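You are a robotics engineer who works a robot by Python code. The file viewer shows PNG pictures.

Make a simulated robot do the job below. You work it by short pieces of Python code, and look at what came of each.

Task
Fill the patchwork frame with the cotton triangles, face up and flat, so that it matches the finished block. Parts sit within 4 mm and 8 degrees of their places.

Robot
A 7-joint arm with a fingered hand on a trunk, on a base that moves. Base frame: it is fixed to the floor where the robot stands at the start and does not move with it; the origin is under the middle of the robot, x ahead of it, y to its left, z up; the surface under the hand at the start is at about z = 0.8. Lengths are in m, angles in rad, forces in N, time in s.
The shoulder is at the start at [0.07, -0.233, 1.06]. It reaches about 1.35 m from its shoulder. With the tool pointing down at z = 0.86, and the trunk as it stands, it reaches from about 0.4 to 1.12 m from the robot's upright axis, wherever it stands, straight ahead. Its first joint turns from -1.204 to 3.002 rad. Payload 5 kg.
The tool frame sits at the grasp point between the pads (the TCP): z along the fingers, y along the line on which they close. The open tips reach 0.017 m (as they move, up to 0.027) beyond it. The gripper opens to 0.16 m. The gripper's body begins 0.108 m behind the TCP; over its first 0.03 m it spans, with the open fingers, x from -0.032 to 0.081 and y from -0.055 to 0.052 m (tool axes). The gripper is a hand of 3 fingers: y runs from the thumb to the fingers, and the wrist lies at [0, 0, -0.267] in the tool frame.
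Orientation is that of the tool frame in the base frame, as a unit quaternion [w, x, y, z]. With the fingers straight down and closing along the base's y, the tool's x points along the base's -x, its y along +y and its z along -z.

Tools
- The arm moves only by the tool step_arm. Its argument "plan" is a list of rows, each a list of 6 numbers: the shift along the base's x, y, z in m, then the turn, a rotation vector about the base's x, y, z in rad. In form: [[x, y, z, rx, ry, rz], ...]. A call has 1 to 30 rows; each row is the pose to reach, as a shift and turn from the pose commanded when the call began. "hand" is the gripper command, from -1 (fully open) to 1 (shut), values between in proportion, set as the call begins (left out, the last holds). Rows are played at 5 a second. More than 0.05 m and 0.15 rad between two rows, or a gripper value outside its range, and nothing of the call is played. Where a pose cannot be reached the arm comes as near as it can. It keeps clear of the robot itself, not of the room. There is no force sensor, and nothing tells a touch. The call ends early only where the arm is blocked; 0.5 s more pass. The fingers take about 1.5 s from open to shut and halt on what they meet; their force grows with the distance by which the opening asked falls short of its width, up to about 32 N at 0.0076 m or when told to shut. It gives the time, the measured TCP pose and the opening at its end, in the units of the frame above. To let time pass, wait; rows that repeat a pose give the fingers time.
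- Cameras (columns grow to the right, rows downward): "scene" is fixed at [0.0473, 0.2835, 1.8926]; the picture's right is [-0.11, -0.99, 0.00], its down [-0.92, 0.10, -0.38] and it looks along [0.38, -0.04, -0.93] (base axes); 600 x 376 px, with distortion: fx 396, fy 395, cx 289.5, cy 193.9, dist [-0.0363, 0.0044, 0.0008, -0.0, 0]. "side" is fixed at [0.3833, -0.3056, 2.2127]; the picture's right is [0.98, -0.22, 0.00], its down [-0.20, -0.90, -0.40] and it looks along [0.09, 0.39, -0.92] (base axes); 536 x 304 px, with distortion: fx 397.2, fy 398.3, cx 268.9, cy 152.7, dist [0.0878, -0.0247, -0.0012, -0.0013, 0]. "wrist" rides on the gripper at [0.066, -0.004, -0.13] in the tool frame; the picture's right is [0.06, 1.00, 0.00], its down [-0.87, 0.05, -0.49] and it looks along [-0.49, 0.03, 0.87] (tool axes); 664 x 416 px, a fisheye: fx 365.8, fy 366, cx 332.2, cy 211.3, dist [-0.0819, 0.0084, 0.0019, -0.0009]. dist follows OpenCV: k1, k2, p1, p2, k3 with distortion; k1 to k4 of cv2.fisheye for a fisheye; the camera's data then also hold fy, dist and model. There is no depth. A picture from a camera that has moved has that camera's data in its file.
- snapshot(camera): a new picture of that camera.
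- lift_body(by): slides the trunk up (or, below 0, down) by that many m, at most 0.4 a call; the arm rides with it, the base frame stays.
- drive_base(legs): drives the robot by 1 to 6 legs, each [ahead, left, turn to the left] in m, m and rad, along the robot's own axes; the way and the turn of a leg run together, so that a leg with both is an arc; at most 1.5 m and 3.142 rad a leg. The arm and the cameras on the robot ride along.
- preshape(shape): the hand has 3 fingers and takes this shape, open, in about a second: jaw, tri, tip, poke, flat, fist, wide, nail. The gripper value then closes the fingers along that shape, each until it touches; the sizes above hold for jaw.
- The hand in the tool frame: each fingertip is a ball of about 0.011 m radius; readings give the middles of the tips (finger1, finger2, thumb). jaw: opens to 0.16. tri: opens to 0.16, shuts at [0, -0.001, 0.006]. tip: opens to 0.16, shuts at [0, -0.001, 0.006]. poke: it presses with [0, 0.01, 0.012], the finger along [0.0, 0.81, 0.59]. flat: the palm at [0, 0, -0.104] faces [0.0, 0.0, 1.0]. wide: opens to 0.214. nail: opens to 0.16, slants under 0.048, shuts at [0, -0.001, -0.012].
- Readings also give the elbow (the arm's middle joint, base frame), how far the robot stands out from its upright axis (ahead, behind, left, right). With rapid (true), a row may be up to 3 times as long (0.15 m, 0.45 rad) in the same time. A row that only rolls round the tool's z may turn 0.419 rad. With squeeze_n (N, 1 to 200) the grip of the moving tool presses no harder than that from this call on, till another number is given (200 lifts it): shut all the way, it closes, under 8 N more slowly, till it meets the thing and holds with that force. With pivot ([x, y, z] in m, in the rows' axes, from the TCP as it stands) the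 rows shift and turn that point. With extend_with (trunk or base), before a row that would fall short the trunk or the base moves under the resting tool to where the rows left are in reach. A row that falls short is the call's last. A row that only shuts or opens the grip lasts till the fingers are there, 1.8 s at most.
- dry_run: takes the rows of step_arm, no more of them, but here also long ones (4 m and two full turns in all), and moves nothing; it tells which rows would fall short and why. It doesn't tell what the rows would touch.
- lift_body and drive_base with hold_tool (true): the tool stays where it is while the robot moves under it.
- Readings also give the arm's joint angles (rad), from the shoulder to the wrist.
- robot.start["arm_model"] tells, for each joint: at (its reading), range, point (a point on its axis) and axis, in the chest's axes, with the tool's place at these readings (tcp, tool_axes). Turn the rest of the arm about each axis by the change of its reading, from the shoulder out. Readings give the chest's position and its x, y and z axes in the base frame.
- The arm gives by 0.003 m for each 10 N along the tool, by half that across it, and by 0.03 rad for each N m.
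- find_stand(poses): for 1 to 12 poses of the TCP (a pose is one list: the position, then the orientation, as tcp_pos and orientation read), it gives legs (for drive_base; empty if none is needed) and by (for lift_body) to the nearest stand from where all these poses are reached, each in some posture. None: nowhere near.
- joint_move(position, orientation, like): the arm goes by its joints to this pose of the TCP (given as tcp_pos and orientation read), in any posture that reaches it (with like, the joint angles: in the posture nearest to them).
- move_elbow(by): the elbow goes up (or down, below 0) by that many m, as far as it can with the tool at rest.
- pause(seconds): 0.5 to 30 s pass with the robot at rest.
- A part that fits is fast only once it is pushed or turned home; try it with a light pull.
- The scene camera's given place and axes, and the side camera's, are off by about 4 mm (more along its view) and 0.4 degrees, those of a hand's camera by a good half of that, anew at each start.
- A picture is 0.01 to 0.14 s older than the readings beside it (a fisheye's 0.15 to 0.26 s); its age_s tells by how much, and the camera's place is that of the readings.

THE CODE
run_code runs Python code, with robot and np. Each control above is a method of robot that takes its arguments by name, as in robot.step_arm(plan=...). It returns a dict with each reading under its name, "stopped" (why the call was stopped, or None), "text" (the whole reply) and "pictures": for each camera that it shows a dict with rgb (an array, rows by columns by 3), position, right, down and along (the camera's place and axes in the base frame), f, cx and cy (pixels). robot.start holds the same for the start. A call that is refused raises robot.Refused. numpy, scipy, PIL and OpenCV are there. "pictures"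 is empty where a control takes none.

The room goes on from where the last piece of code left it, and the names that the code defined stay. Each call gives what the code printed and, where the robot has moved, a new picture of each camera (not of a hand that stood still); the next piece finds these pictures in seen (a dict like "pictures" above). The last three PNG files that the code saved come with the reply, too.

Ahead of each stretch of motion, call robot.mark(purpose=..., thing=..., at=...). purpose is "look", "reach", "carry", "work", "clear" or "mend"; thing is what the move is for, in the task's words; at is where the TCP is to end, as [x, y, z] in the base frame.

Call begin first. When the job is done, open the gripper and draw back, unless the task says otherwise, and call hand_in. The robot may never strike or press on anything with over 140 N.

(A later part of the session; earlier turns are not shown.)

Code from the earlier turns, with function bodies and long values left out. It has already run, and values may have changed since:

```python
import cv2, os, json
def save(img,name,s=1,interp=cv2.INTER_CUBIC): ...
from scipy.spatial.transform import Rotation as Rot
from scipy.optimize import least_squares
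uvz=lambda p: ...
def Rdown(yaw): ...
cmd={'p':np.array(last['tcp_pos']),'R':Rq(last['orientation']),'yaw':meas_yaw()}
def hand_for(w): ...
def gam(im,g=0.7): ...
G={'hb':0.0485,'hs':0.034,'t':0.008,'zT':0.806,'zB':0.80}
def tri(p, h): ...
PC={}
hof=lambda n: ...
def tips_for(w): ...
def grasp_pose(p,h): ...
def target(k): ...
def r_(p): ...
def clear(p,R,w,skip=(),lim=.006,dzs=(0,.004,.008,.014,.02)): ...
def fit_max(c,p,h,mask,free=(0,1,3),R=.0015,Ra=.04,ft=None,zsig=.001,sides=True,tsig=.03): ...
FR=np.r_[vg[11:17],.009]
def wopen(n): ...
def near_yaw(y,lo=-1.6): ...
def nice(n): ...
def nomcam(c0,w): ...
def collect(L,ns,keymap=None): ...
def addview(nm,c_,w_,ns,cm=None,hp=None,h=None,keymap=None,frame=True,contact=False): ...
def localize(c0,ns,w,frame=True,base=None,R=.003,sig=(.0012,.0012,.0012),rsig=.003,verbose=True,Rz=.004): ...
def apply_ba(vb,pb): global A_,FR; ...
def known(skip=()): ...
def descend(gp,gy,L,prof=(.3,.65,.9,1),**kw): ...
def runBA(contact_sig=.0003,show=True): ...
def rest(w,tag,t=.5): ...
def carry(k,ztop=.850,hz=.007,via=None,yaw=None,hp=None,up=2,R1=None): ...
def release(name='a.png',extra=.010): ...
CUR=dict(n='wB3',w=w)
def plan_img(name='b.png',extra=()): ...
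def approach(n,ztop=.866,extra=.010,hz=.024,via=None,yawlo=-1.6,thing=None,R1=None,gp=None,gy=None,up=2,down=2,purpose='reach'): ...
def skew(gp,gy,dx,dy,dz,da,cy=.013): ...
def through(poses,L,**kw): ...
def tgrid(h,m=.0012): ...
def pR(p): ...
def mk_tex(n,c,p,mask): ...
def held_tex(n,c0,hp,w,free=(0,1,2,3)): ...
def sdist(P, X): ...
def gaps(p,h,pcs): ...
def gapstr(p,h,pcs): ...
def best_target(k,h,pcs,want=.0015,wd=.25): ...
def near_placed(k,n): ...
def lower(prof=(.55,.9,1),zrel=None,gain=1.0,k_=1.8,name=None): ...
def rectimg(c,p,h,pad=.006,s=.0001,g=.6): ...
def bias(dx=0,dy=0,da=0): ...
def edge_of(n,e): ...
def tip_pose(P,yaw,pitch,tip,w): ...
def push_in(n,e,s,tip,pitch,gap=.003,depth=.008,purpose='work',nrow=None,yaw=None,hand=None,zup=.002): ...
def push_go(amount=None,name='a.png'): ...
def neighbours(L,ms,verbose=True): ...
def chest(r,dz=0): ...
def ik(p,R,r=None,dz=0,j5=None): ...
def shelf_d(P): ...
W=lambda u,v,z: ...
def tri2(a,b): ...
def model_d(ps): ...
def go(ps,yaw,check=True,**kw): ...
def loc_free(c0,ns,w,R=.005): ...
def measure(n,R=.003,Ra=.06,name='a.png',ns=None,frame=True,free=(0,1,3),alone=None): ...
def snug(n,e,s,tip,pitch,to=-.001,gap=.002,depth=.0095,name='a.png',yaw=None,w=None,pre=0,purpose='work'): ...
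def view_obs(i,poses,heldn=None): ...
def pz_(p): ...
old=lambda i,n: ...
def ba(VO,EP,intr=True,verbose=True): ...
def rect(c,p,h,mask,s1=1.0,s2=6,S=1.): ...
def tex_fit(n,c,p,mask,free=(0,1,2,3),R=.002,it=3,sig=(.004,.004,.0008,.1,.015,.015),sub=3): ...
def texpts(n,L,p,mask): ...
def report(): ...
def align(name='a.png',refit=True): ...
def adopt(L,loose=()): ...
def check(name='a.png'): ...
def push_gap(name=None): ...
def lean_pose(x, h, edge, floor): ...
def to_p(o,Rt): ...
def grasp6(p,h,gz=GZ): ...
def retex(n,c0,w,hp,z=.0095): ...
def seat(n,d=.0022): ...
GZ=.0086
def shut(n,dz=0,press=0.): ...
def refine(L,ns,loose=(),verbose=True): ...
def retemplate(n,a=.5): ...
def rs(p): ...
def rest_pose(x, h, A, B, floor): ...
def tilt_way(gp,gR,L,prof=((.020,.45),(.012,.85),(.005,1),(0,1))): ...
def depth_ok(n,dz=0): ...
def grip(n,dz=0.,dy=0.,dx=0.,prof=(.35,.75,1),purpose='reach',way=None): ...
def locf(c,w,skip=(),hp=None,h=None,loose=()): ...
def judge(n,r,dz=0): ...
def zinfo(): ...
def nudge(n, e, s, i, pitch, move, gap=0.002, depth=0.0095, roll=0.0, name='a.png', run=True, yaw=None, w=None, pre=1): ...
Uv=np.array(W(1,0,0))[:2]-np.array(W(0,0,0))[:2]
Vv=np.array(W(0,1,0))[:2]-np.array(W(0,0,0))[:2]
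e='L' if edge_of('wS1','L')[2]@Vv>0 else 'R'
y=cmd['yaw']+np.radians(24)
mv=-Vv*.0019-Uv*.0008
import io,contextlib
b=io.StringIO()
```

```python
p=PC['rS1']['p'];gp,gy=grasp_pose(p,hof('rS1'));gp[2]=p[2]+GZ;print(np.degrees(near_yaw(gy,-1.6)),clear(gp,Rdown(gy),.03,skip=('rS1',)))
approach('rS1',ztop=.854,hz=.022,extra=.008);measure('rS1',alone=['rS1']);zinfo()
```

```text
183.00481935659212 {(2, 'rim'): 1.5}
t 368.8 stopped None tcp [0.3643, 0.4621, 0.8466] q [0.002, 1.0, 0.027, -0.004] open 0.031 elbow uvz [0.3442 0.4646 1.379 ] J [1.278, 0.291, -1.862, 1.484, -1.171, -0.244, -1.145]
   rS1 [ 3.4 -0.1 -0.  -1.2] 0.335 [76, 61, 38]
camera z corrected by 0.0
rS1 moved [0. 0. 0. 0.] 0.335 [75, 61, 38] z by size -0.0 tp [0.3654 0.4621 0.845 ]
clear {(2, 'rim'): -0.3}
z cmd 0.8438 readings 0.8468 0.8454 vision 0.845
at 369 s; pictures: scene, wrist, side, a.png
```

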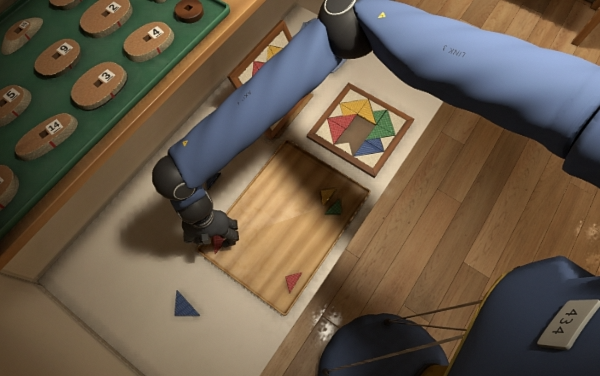

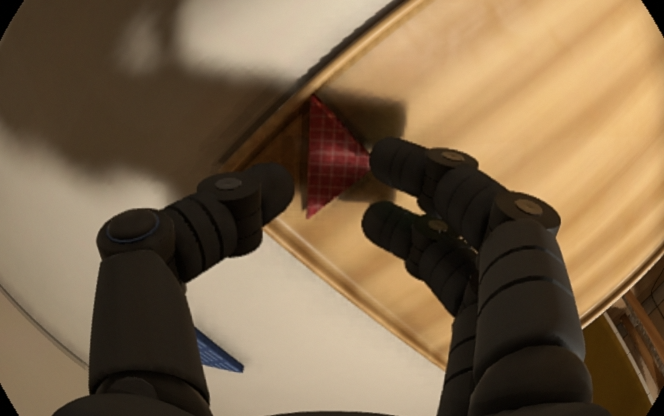

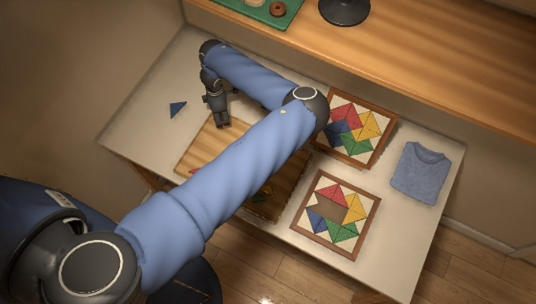

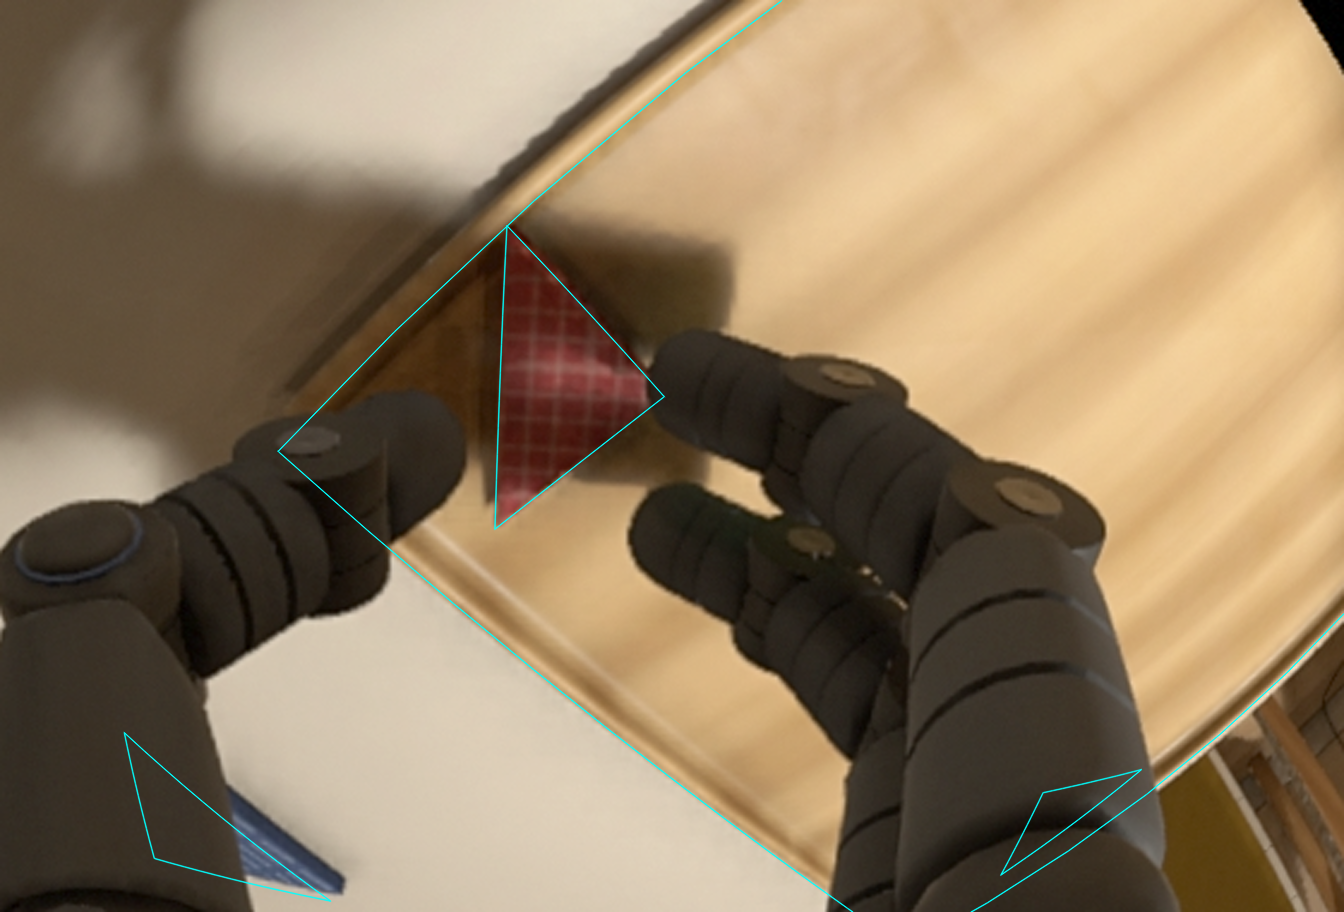

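```python
L=CUR['L'];p=PC['rS1']['p']
q,e,k=fit_max(L,p,G['hs'],L['base'],R=.0004,Ra=.01,free=(0,1,2,3,4,5),zsig=.003,tsig=.1);print(np.round((q-p)*1e3,1),e,k,tri(q,G['hs'])[:,2])
q_=p.copy();q_[0]-=.0034;gp,gy=grasp_pose(q_,hof('rS1'));gp[2]=p[2]+GZ
for dx,dy in((0,0),(-1,1),(-1.5,1.5),(0,1.5)):
    a,b=skew(gp,gy,dx,dy,0,0);print(dx,dy,clear(a,Rdown(b),CUR['w'],skip=('rS1',)))
c=CUR['hov'];save(cv2.resize(gam(c['rgb'][50:260,200:420],.5),None,fx=5,fy=5,interpolation=cv2.INTER_CUBIC),'a.png')
```

```text
[  0.1   0.   -0.1  -2.9 -53.6  61.6] 0.3463759682774449 [75, 61, 38] [0.81224923 0.81251581 0.81610046]
0 0 {(2, 'rim'): 1.5}
-1 1 {(2, 'rim'): 2.7}
-1.5 1.5 {(2, 'rim'): 3.3}
0 1.5 {(2, 'rim'): 2.4}
at 369 s; pictures: a.png
```

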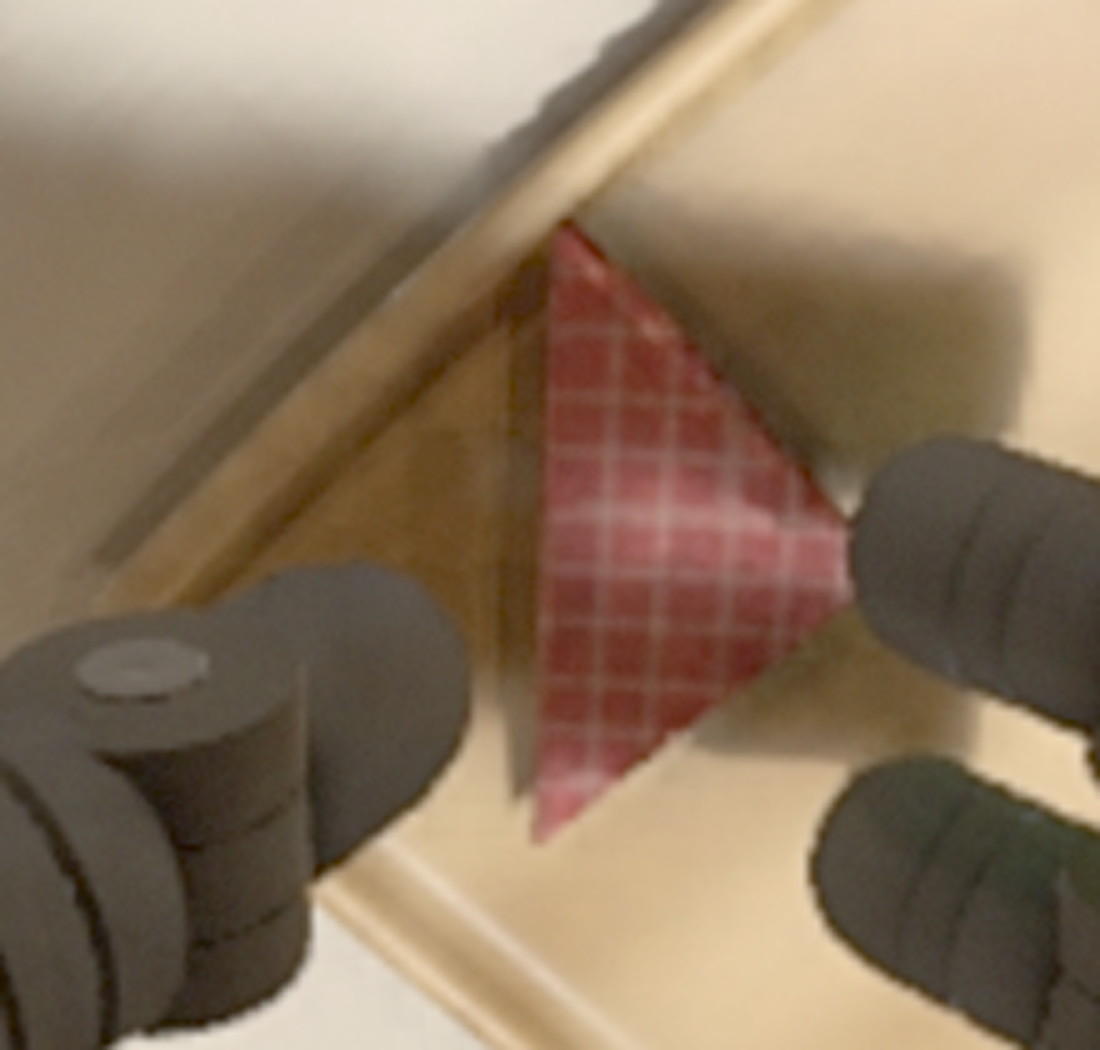

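```python
grip('rS1',dz=-.0005,dx=-.001,dy=.001)
CUR['want']=.0014
if CUR['ok']: carry('rSo',ztop=.851,yaw=np.radians(139),hz=.008)
```

```text
t 370.2 stopped None tcp [0.3686, 0.4603, 0.8237] q [0.003, 1.0, 0.027, -0.003] open 0.0313 elbow uvz [0.3415 0.4629 1.3644] J [1.253, 0.286, -1.874, 1.449, -1.145, -0.253, -1.175]
before closing [ -0.3 -13.1   8.5  -1. ] (0.89, 7389)
t 371.8 stopped None tcp [0.3675, 0.462, 0.8247] q [0.001, 1.0, 0.028, -0.003] open 0.017 elbow uvz [0.3428 0.4643 1.3676] J [1.253, 0.288, -1.873, 1.45, -1.141, -0.255, -1.175]
[[0.0147, 0.0186, 0.0063], [-0.0144, 0.0192, 0.0074], [-0.0002, -0.022, 0.0057]]
opening 0.0176 in hand [  0.8 -13.1   9.  -37.4   1.4   0.9] (0.86, 6554)
grip ok True
t 375.9 stopped None tcp [0.6613, 0.0615, 0.8419] q [-0.001, 0.944, -0.33, 0.0] open 0.0165 elbow uvz [0.7017 0.2139 1.437 ] J [1.22, 1.098, -1.864, 1.77, -0.995, -0.276, -0.984]
held tex [  0.6 -12.1  10.  -41.    8.4  -2.3] 0.8 6400 edges [  1.3 -12.3   9.  -34.8] 0.381 open 0.0165
refined [ 0.3  0.1 -0.1  0.8  2.4 -2.6] rBb:[0.  0.3],0 gBb:[-0.1 -0. ],-3 bBa:[ 0. -0.],0 wN:[ 0.1 -0.1],1 bSo:[0.  0.1],0 wF:[0.1 0.4],0 rBa:[0.1 0.4],1
aim off nominal uv [0.9 0.8] -4 {'rim': [3.1, 36.4], 'rBb': [2.6, 2.6], 'wL': [1.4, 1.4], 'wFL': [2.0, 2.0], 'rBa': [2.7, 2.8]}
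err xy [-2.33 -1.26] yaw 0.3 tp [0.6598 0.0617 0.842 ] gaps now {'rim': [2.1, 35.4], 'wL': [-1.0, -0.9], 'wFL': [3.9, 3.9]}
at 376 s; pictures: scene, wrist, side, a.png
```

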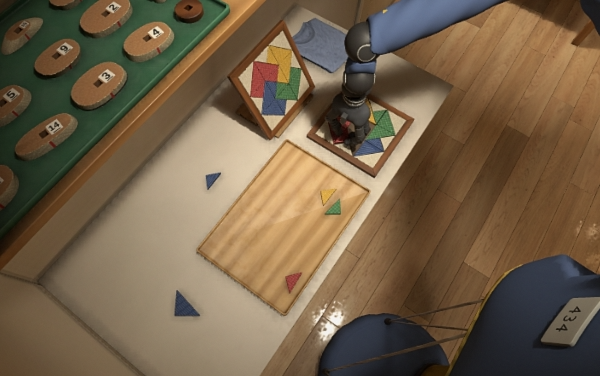

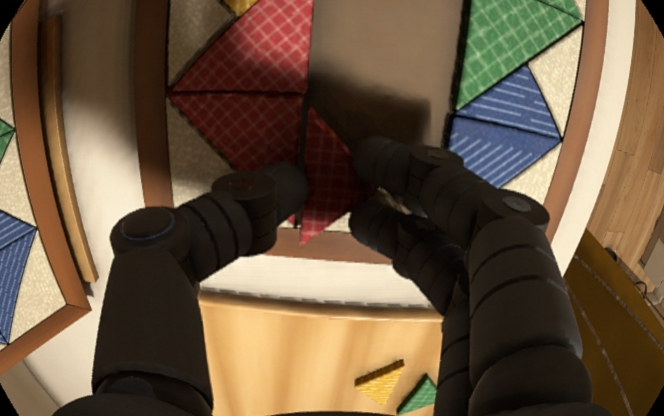

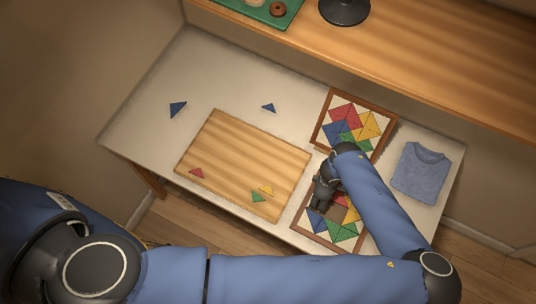

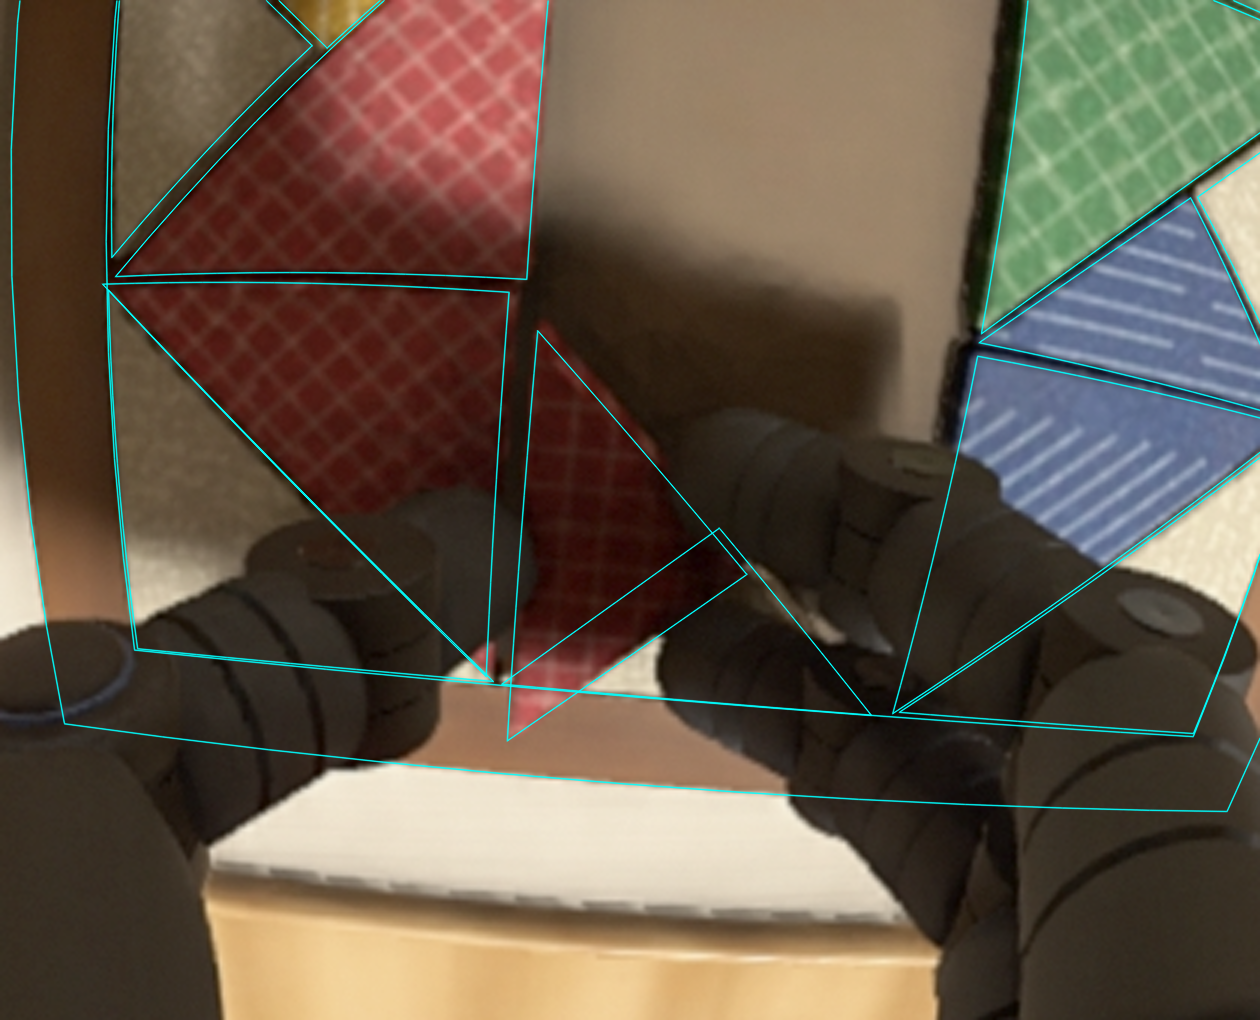

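```python
bias(-.2,-.4);lower(gain=.9)
if CUR['mingap']>.0007 and CUR['worst']<.0015: release()
```

```text
t 377.4 stopped None tcp [0.6635, 0.064, 0.8353] q [-0.001, 0.944, -0.33, 0.0] open 0.0165 elbow uvz [0.6985 0.2157 1.4346] J [1.21, 1.089, -1.864, 1.752, -0.984, -0.274, -0.993]
held tex [  0.9 -12.    9.3 -38.1  15.3   7. ] 0.82 6399 edges [  1.4 -12.2   9.  -25.6] 0.384 open 0.0165
refined [ 0.1  0.1 -0.2  0.5  1.6 -1.9] rBb:[0.  0.3],0 gBb:[-0.1 -0. ],-3 bBa:[-0.  0.],2 wN:[ 0.1 -0.1],-1 bSo:[0. 0.],0 wF:[0.1 0.4],0 rBa:[0.  0.4],0
aim off nominal uv [0.9 0.8] -4 {'rim': [3.1, 36.4], 'rBb': [2.6, 2.6], 'wL': [1.4, 1.4], 'wFL': [2.0, 2.0], 'rBa': [2.8, 2.8]}
err xy [0.49 0.12] yaw 3.6 tp [0.6625 0.0637 0.8336] gaps now {'rim': [3.1, 36.6], 'rBb': [2.4, 2.5], 'wL': [1.9, 2.1], 'wFL': [1.6, 1.7], 'rBa': [2.1, 2.2]}
worst corner mm 0.6 min gap 1.58
t 378.8 stopped None tcp [0.6636, 0.0641, 0.8353] q [-0.001, 0.944, -0.33, 0.0] open 0.0248 elbow uvz [0.6985 0.2157 1.4346] J [1.21, 1.089, -1.864, 1.752, -0.984, -0.274, -0.993]
refined [ 0.2  0.2 -0.2 -0.1  2.1 -1.9] rBb:[0.  0.2],0 gBb:[-0.1 -0.1],-3 bBa:[ 0. -0.],0 wL:[0.1 0.4],2 wN:[ 0.1 -0.1],-2 bSo:[0.1 0. ],0 wF:[0.1 0.3],0 rBa:[0.1 0.3],0
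tex 0.85 edges-tex [ 0.2 -1.5  7.7] 0.37 corner heights [ 0.3 -0.4  0.6] 0.85 FLAT
placed rSo err uv [0.9 1.9] -2.0 slide in tool axes [ 0.01 -0.25] -1.6 gaps {'rim': [3.1, 36.5], 'rBb': [2.6, 2.7], 'wL': [2.1, 2.2], 'wFL': [1.4, 1.6], 'rBa': [1.5, 1.6]}
at 379 s; pictures: scene, wrist, side, a.png
```

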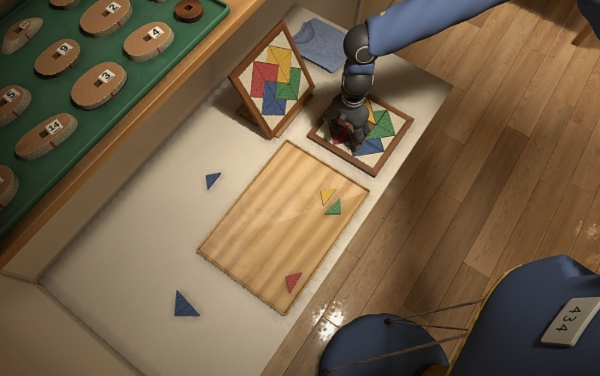

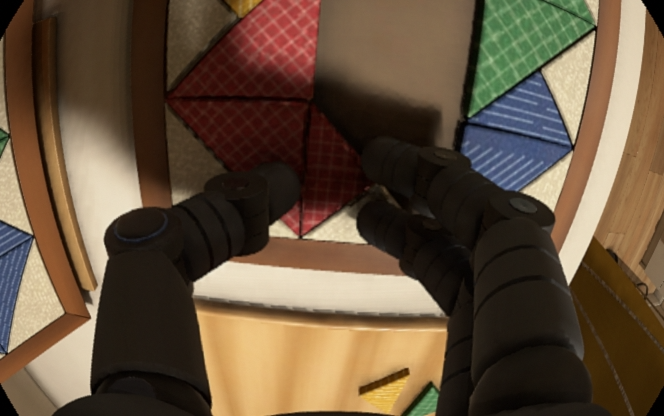

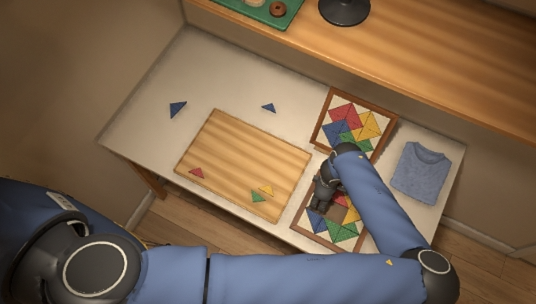

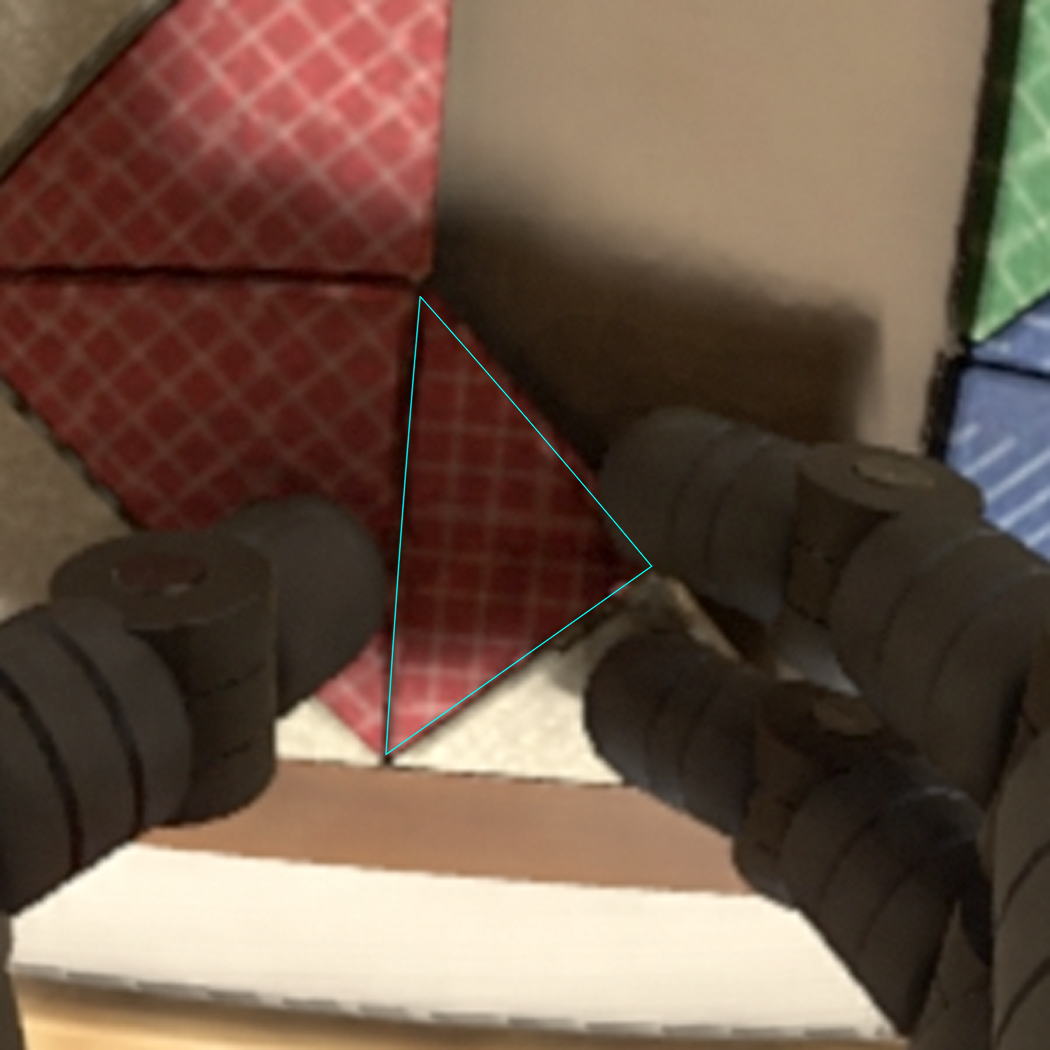

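```python
approach('bB2',ztop=.852,hz=.022,extra=.009);measure('bB2',alone=['bB2']);zinfo()
```

```text
t 384.0 stopped None tcp [0.1944, 0.5649, 0.8392] q [0.0, -0.347, 0.938, -0.001] open 0.0432 elbow uvz [0.172  0.4593 1.3314] J [1.19, -0.014, -1.773, 1.262, -1.267, -0.309, 1.428]
   bB2 [-0.9 -4.4  1.2 -4.4] 0.388 [124, 88, 62]
camera z corrected by -0.93
bB2 moved [-0. -0.  0.  0.] 0.388 [124, 88, 62] z by size 0.4 tp [0.196  0.5654 0.8387]
clear {}
z cmd 0.8384 readings 0.8393 0.8386 vision 0.8387
at 384 s; pictures: scene, wrist, side, a.png
```

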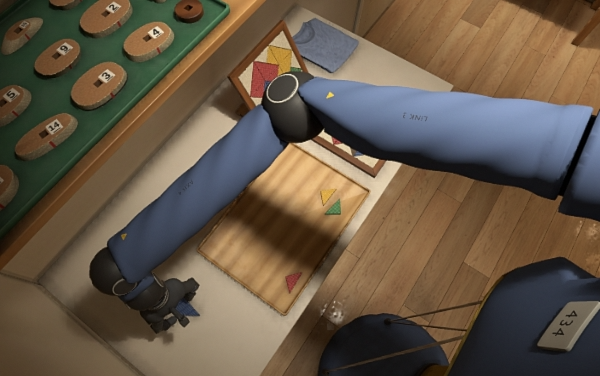

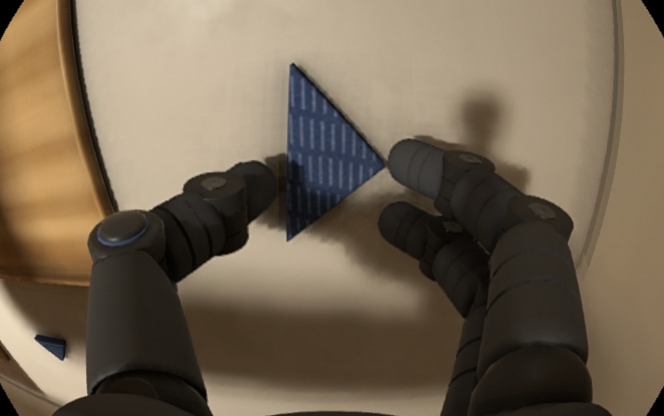

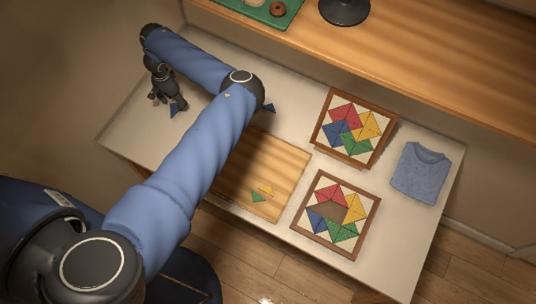

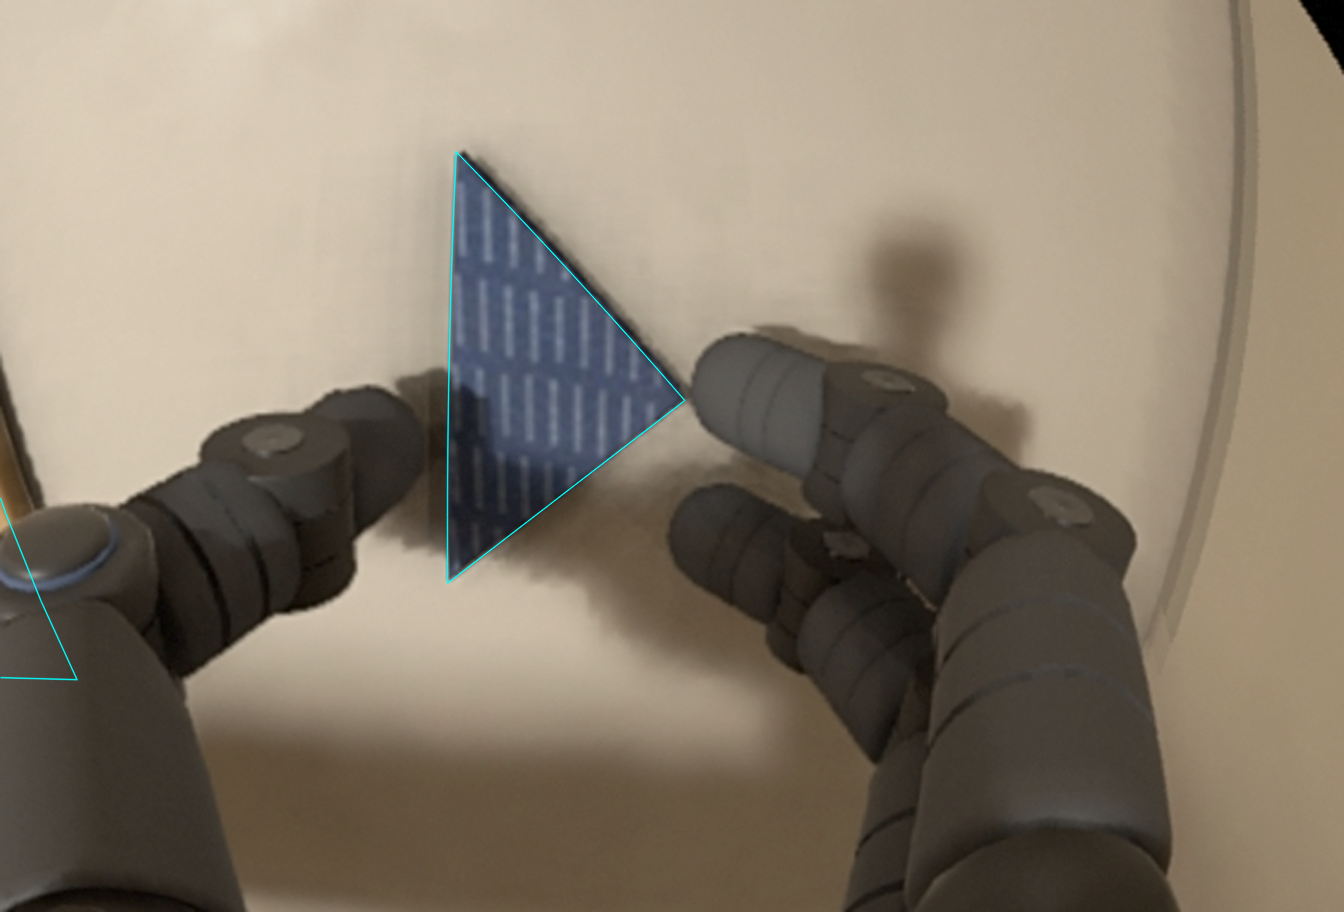

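```python
grip('bB2',dz=-.0006)
CUR['want']=.0014
if CUR['ok']: carry('bBb',ztop=.851,yaw=np.radians(184),hz=.008,up=3)
```

```text
t 386.1 stopped None tcp [0.1959, 0.5604, 0.8189] q [0.0, -0.347, 0.938, 0.0] open 0.0452 elbow uvz [0.1734 0.4561 1.3204] J [1.168, -0.012, -1.785, 1.244, -1.241, -0.323, 1.405]
before closing [  0.1 -17.4   8.9  -3.9] (0.96, 16512)
t 387.5 stopped None tcp [0.1956, 0.5603, 0.8192] q [0.001, -0.347, 0.938, 0.001] open 0.0306 elbow uvz [0.1732 0.4539 1.3205] J [1.168, -0.012, -1.785, 1.244, -1.241, -0.323, 1.405]
[[0.015, 0.0256, 0.0073], [-0.0147, 0.0282, 0.0072], [0.0003, -0.0279, 0.0048]]
opening 0.0313 in hand [  0.2 -19.    8.8  -5.5   4.3   7.8] (0.96, 15496)
grip ok True
t 393.9 stopped None tcp [0.6471, 0.0258, 0.8436] q [0.001, 0.999, 0.04, -0.001] open 0.032 elbow uvz [0.71   0.2159 1.4818] J [1.382, 1.114, -2.135, 1.831, -0.873, -0.258, -1.705]
held tex [  0.1 -19.1   9.6  -4.9   0.6  -0.7] 0.96 15652 edges [  0.5 -19.3   8.8 -14.9] 0.291 open 0.032
refined [-0.1  0.1 -0.1 -0.1 -0.6  0. ] rBb:[0. 0.],-1 yBb:[-0.2 -0. ],0 gBb:[0. 0.],-2 rSo:[ 0.1 -0. ],2 gSo:[-0.1 -0.1],-3 wNR:[ 0.1 -0. ],1 gBa:[-0. -0.],0 rBa:[0.1 0.1],-1
aim off nominal uv [0.  0.1] -1 {'rim': [2.3, 70.0], 'rBb': [3.4, 3.4], 'gBb': [3.5, 3.5], 'bBa': [1.4, 1.4], 'rSo': [2.0, 2.0], 'wL': [2.6, 2.8], 'bSo': [2.1, 2.1], 'wNL': [2.6, 2.6]}
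err xy [-0.91 -0.91] yaw -1.0 tp [0.6472 0.0253 0.8417] gaps now {'rim': [2.1, 69.9], 'rBb': [4.4, 4.4], 'gBb': [3.4, 3.4], 'bBa': [0.1, 0.1], 'rSo': [2.8, 2.9], 'wL': [3.5, 3.6], 'bSo': [1.9, 1.9], 'wNL': [1.3, 1.3]}
at 394 s; pictures: scene, wrist, side, a.png
```

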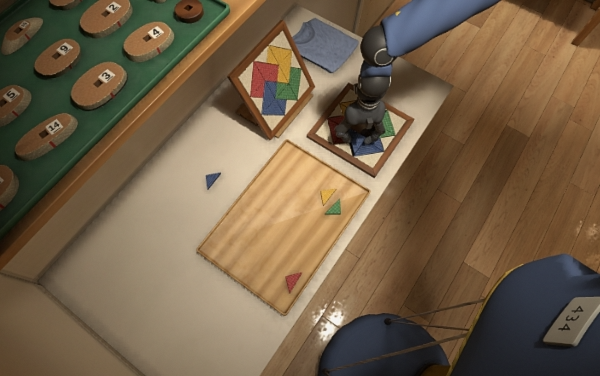

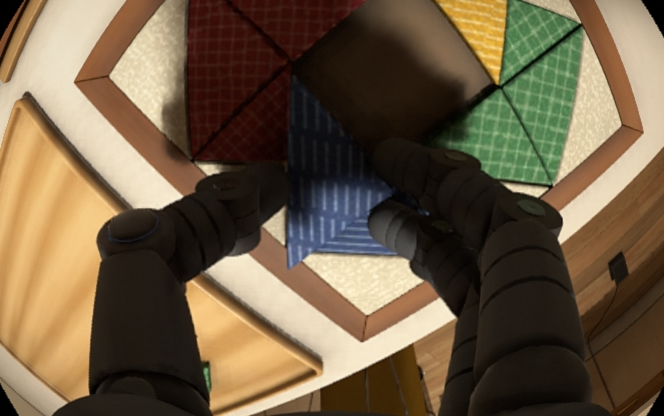

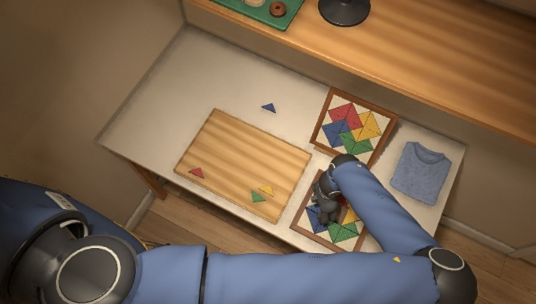

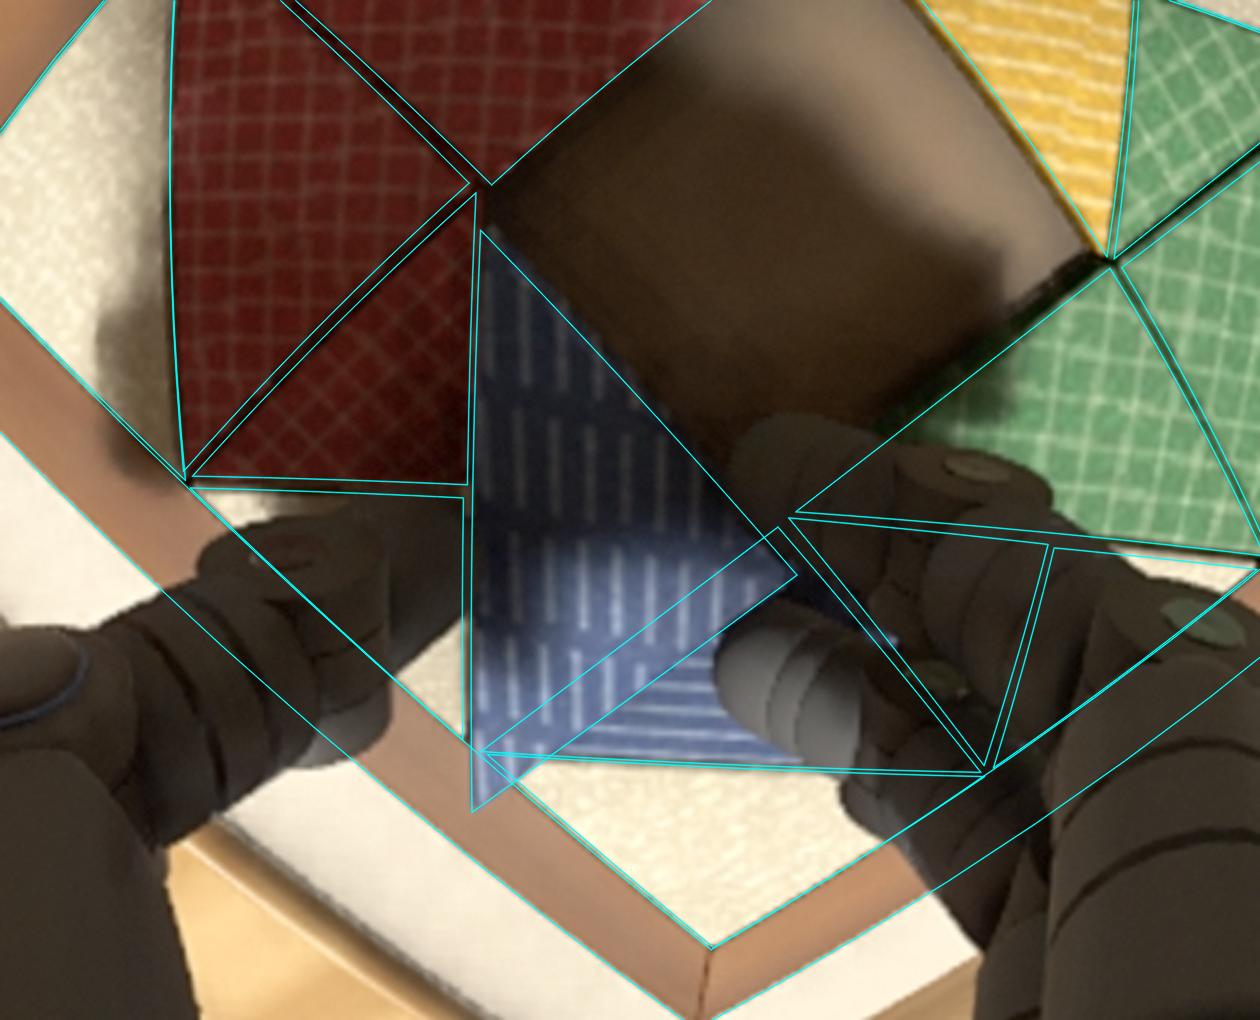

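```python
bias(-.1,0);lower(gain=.9)
if CUR['mingap']>.0007 and CUR['worst']<.0015: release()
```

```text
t 395.2 stopped None tcp [0.6478, 0.0264, 0.8364] q [0.001, 0.999, 0.04, -0.001] open 0.032 elbow uvz [0.7078 0.2187 1.4765] J [1.372, 1.105, -2.133, 1.815, -0.862, -0.257, -1.709]
held tex [  0.1 -19.1   9.7  -4.9  -0.6  -0.8] 0.96 15637 edges [  0.7 -19.3   8.8 -14.2] 0.266 open 0.032
refined [-0.  -0.  -0.   0.3  0.  -0.1] rBb:[0. 0.],-1 yBb:[-0.2 -0.1],0 gBb:[ 0. -0.],-2 bBa:[0.  0.4],3 rSo:[ 0.1 -0. ],2 gSo:[-0.1 -0.1],-3 wNR:[ 0.1 -0. ],1 gBa:[-0. -0.],1 rBa:[0.1 0.1],-2
aim off nominal uv [0.  0.1] -1 {'rim': [2.3, 70.0], 'rBb': [3.4, 3.4], 'gBb': [3.5, 3.5], 'bBa': [1.4, 1.4], 'rSo': [2.0, 2.0], 'wL': [2.6, 2.8], 'bSo': [2.1, 2.1], 'wNL': [2.6, 2.6]}
err xy [-0.06  0.32] yaw -1.1 tp [0.6479 0.0265 0.8341] gaps now {'rim': [1.9, 69.6], 'rBb': [3.6, 3.6], 'gBb': [3.9, 3.9], 'bBa': [1.5, 1.5], 'rSo': [1.7, 1.8], 'wL': [2.3, 2.4], 'bSo': [2.5, 2.5], 'wNL': [2.8, 2.8]}
worst corner mm 0.38 min gap 1.49
t 396.7 stopped None tcp [0.648, 0.0265, 0.8367] q [0.001, 0.999, 0.04, -0.001] open 0.0411 elbow uvz [0.7078 0.2187 1.4765] J [1.372, 1.105, -2.133, 1.817, -0.862, -0.257, -1.71]
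refined [-0.  -0.1  0.   1.1 -0.2 -0.1] rBb:[ 0. -0.],-1 yBb:[-0.2 -0.1],-1 gBb:[ 0. -0.],-1 bBa:[0.  0.5],6 rSo:[ 0.1 -0. ],3 gSo:[-0.1 -0.1],-2 wNR:[ 0.1 -0.1],1 gBa:[-0.  -0.1],0 rBa:[0.1 0.1],-2
tex 0.96 edges-tex [ 0.8 -0.5  2. ] 0.35 corner heights [0.1 0.2 0.6] 0.96 FLAT
placed bBb err uv [-0.5  0.4] 8.4 slide in tool axes [-0.19 -0.21] 10.2 gaps {'rim': [2.0, 69.1], 'rBb': [3.9, 3.9], 'gBb': [4.0, 4.0], 'bBa': [1.2, 1.3], 'rSo': [1.0, 1.4], 'wL': [2.1, 2.6], 'bSo': [2.7, 2.7], 'wNL': [2.4, 2.4], 'rBa': [4.1, 4.3]}
at 397 s; pictures: scene, wrist, side, a.png
```

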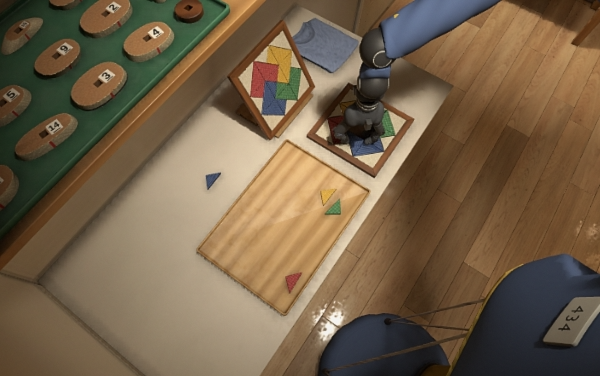

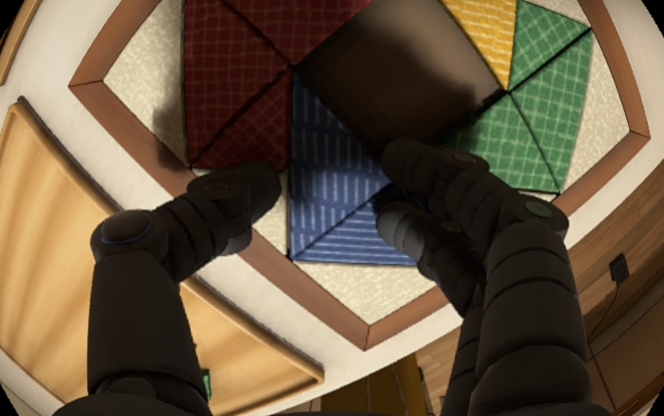

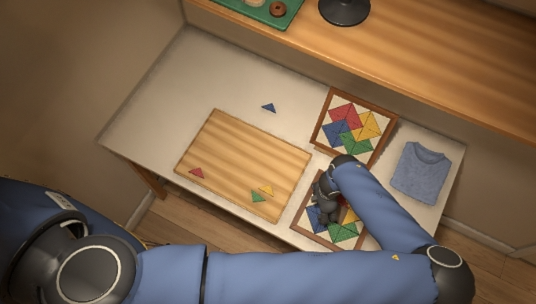

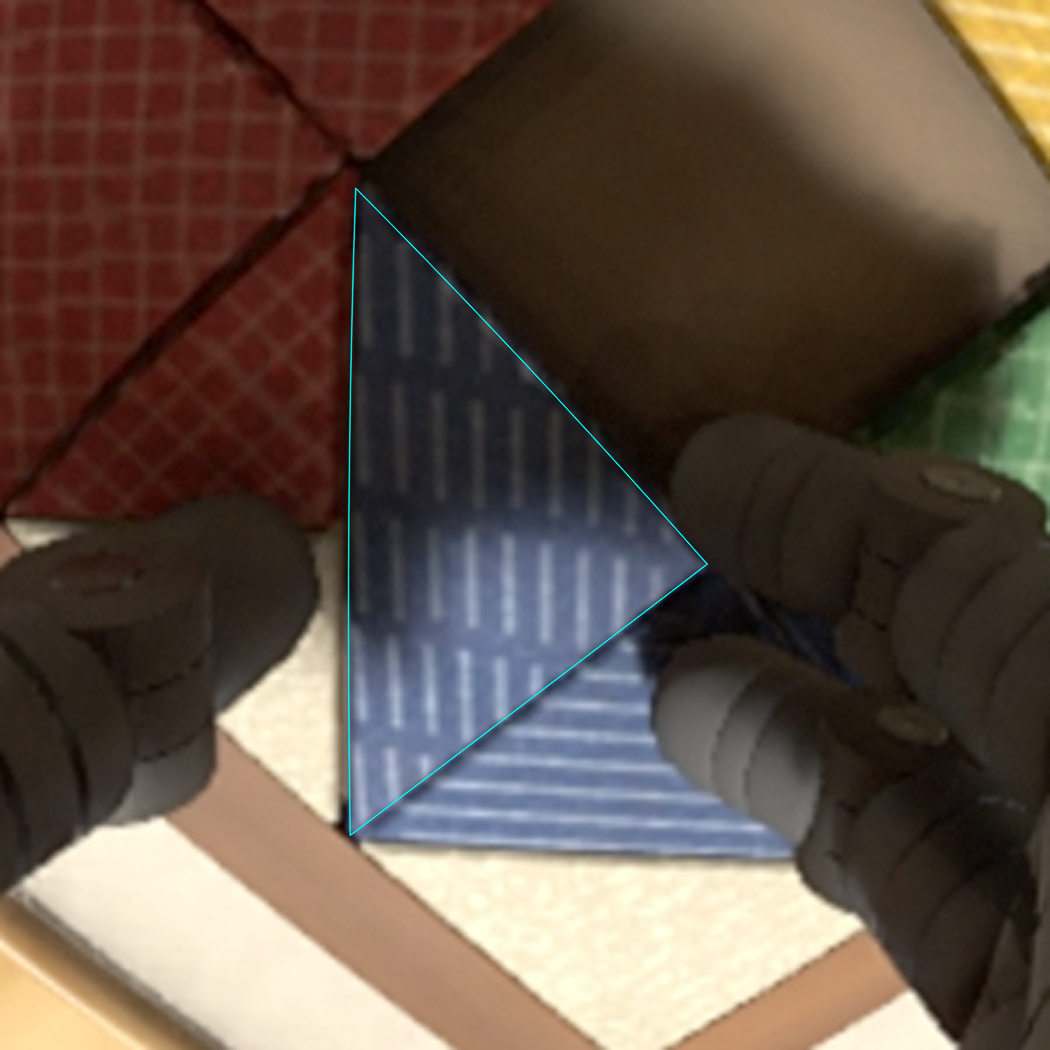

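```python
retemplate('bB2',.3);adopt(CUR['Lr']);report()
from scipy.optimize import minimize as mz
def plan_centre(keys,wts,verbose=True,reg=.02):
    # poses for the open centre places that maximise the weighted smallest gaps
    h=G['hs'];fixed={m:v_['p'] for m,v_ in PC.items() if v_.get('in') and np.linalg.norm(tri(v_['p'],hof(m)).mean(0)[:2]-FR[:2])<.11}
    d=lambda a:np.array([np.cos(a),np.sin(a)])*h/3
    def mk(k,x):
        tg=target(k);q=tg.copy();q[3]+=x[2]*.025;q[:2]+=x[:2]*1e-3+d(tg[3])-d(q[3]);return q
    def G_(x):
        qs=[mk(k,x[3*i:3*i+3]) for i,k in enumerate(keys)];out=[]
        for i,q in enumerate(qs):
            X=tri(q,h)[:,:2];g=[]
            for Y in [tri(p,hof(m))[:,:2] for m,p in fixed.items()]+[tri(p,h)[:,:2] for p in qs[:i]]: g+=[sdist(X,Y),sdist(Y,X)]
            out.append(np.concatenate(g)*1e3)
        return qs,out
    def res(x): return np.r_[np.concatenate([np.maximum(0,w-g) for w,g in zip(wts,G_(x)[1])]),x*reg]
    x=least_squares(res,np.zeros(3*len(keys))+1e-3,jac='3-point').x;qs,gs=G_(x)
    if verbose:
        for k,q,g in zip(keys,qs,gs): print(k,np.round(uvz(tri(q,h).mean(0)-tri(target(k),h).mean(0))[:2]*1e3,1),round(np.degrees(q[3]-target(k)[3]),1),'gaps',np.round(np.sort(g)[:8],1))
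    return dict(zip(keys,qs))
for wts in((1,1,1.1,2.0),(.8,.8,1.,2.4)):
    pl=plan_centre(['rSc','ySc','gSc','bSc'],wts,reg=.1);print()
plan_img('b.png',[tri(q,G['hs']) for q in pl.values()])
```

```text
rBb [0.6 0. ] 1.0; yBa [ 1.  -0.4] 0.5; yBb [-0.5  0.4] 0.3; gBb [0.8 0.9] 0.5; bBa [-0.6  0.4] -0.0; rSo [1.  1.9] -0.0; wL [-0.1  1.8] -0.2; wN [-0.7  0.6] 0.1; bSo [-0.3  1.2] -0.9; gSo [-0.5  0.8] 0.8; wNR [0.2 0. ] -0.2; ySo [ 1.  -1.3] 0.7; wF [ 2.3 -0.5] 0.7; wR [ 0.1 -1. ] 0.5; gBa [ 1.  -0.2] -0.2; bBb [-0.2  0.4] 0.5; wFR [-0.   0.4] 0.4; wFL [ 0.1 -0. ] 0.3; wNL [0.5 0.1] -0.3; rBa [0.4 2.1] 0.0; 
rSc [0.6 0.5] 0.5 gaps [0.9 1.  1.4 1.5 1.6 1.6 1.6 2. ]
ySc [0.1 0.6] 0.3 gaps [0.9 1.  1.  1.  1.1 1.1 1.2 1.3]
gSc [0.9 0.3] 0.5 gaps [1.  1.1 1.1 1.1 1.2 1.2 1.2 1.3]
bSc [0.1 0.3] 0.5 gaps [2. 2. 2. 2. 2. 2. 2. 2.]

rSc [1.2 0.8] 0.6 gaps [0.8 1.1 1.2 1.2 1.2 1.2 1.2 1.3]
ySc [0.5 0.9] 0.3 gaps [0.6 0.6 0.7 0.8 0.8 1.  1.  1.2]
gSc [1.6 0.2] 0.5 gaps [1.  1.  1.  1.  1.  1.  1.1 1.4]
bSc [0.4 0.3] 0.5 gaps [2.2 2.2 2.2 2.2 2.2 2.3 2.3 2.3]
at 397 s; pictures: b.png
```

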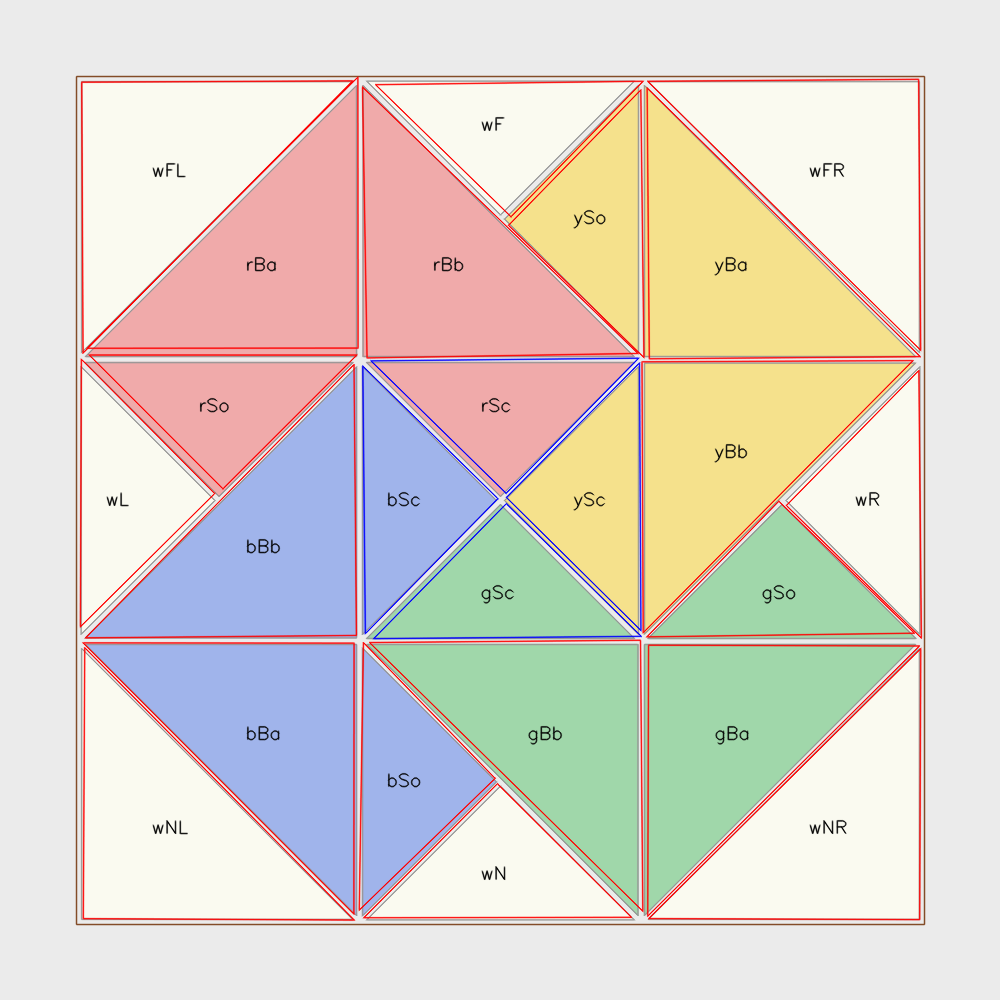

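```python
approach('gS2',ztop=.854,hz=.022,extra=.008);measure('gS2',alone=['gS2','yS1']);zinfo()
p=PC['gS2']['p'];gp,gy=grasp_pose(p,hof('gS2'));gp[2]=p[2]+GZ
for dy in (0,1,2,3,4):
    a,b=skew(gp,gy,0,dy,0,0);print(dy,clear(a,Rdown(b),CUR['w'],lim=.005))
```

```text
t 399.4 stopped None tcp [0.434, 0.12, 0.8454] q [-0.002, 0.908, -0.419, 0.0] open 0.0289 elbow uvz [0.6212 0.3135 1.4091] J [1.255, 0.859, -2.018, 2.061, -1.03, -0.497, -0.297]
   gS2 [ 0.8 -1.   0.3 -3.2] 0.353 [74, 61, 40]
   yS1 [ 1.8 -0.8 -3.   5.4] 0.295 [23, 92, 43]
camera z corrected by 0.64
gS2 moved [ 0. -0.  0. -0.] 0.35 [75, 61, 40] z by size 0.7 tp [0.4339 0.1214 0.8456]
clear {(2, 'yS1'): -5.0}
z cmd 0.8438 readings 0.8456 0.8453 vision 0.8456
0 {(0, 'gS2'): 2.8, (1, 'gS2'): 2.8, (2, 'yS1'): -5.0, (2, 'gS2'): 3.9}
1 {(0, 'gS2'): 3.5, (1, 'gS2'): 3.5, (2, 'yS1'): -4.2, (2, 'gS2'): 2.9}
2 {(0, 'gS2'): 4.2, (1, 'gS2'): 4.2, (2, 'yS1'): -3.3, (2, 'gS2'): 1.9}
3 {(0, 'gS2'): 4.9, (1, 'gS2'): 4.9, (2, 'yS1'): -2.4, (2, 'gS2'): 1.0}
4 {(2, 'yS1'): -1.4, (2, 'gS2'): 0.0}
at 400 s; pictures: scene, wrist, side, a.png
```

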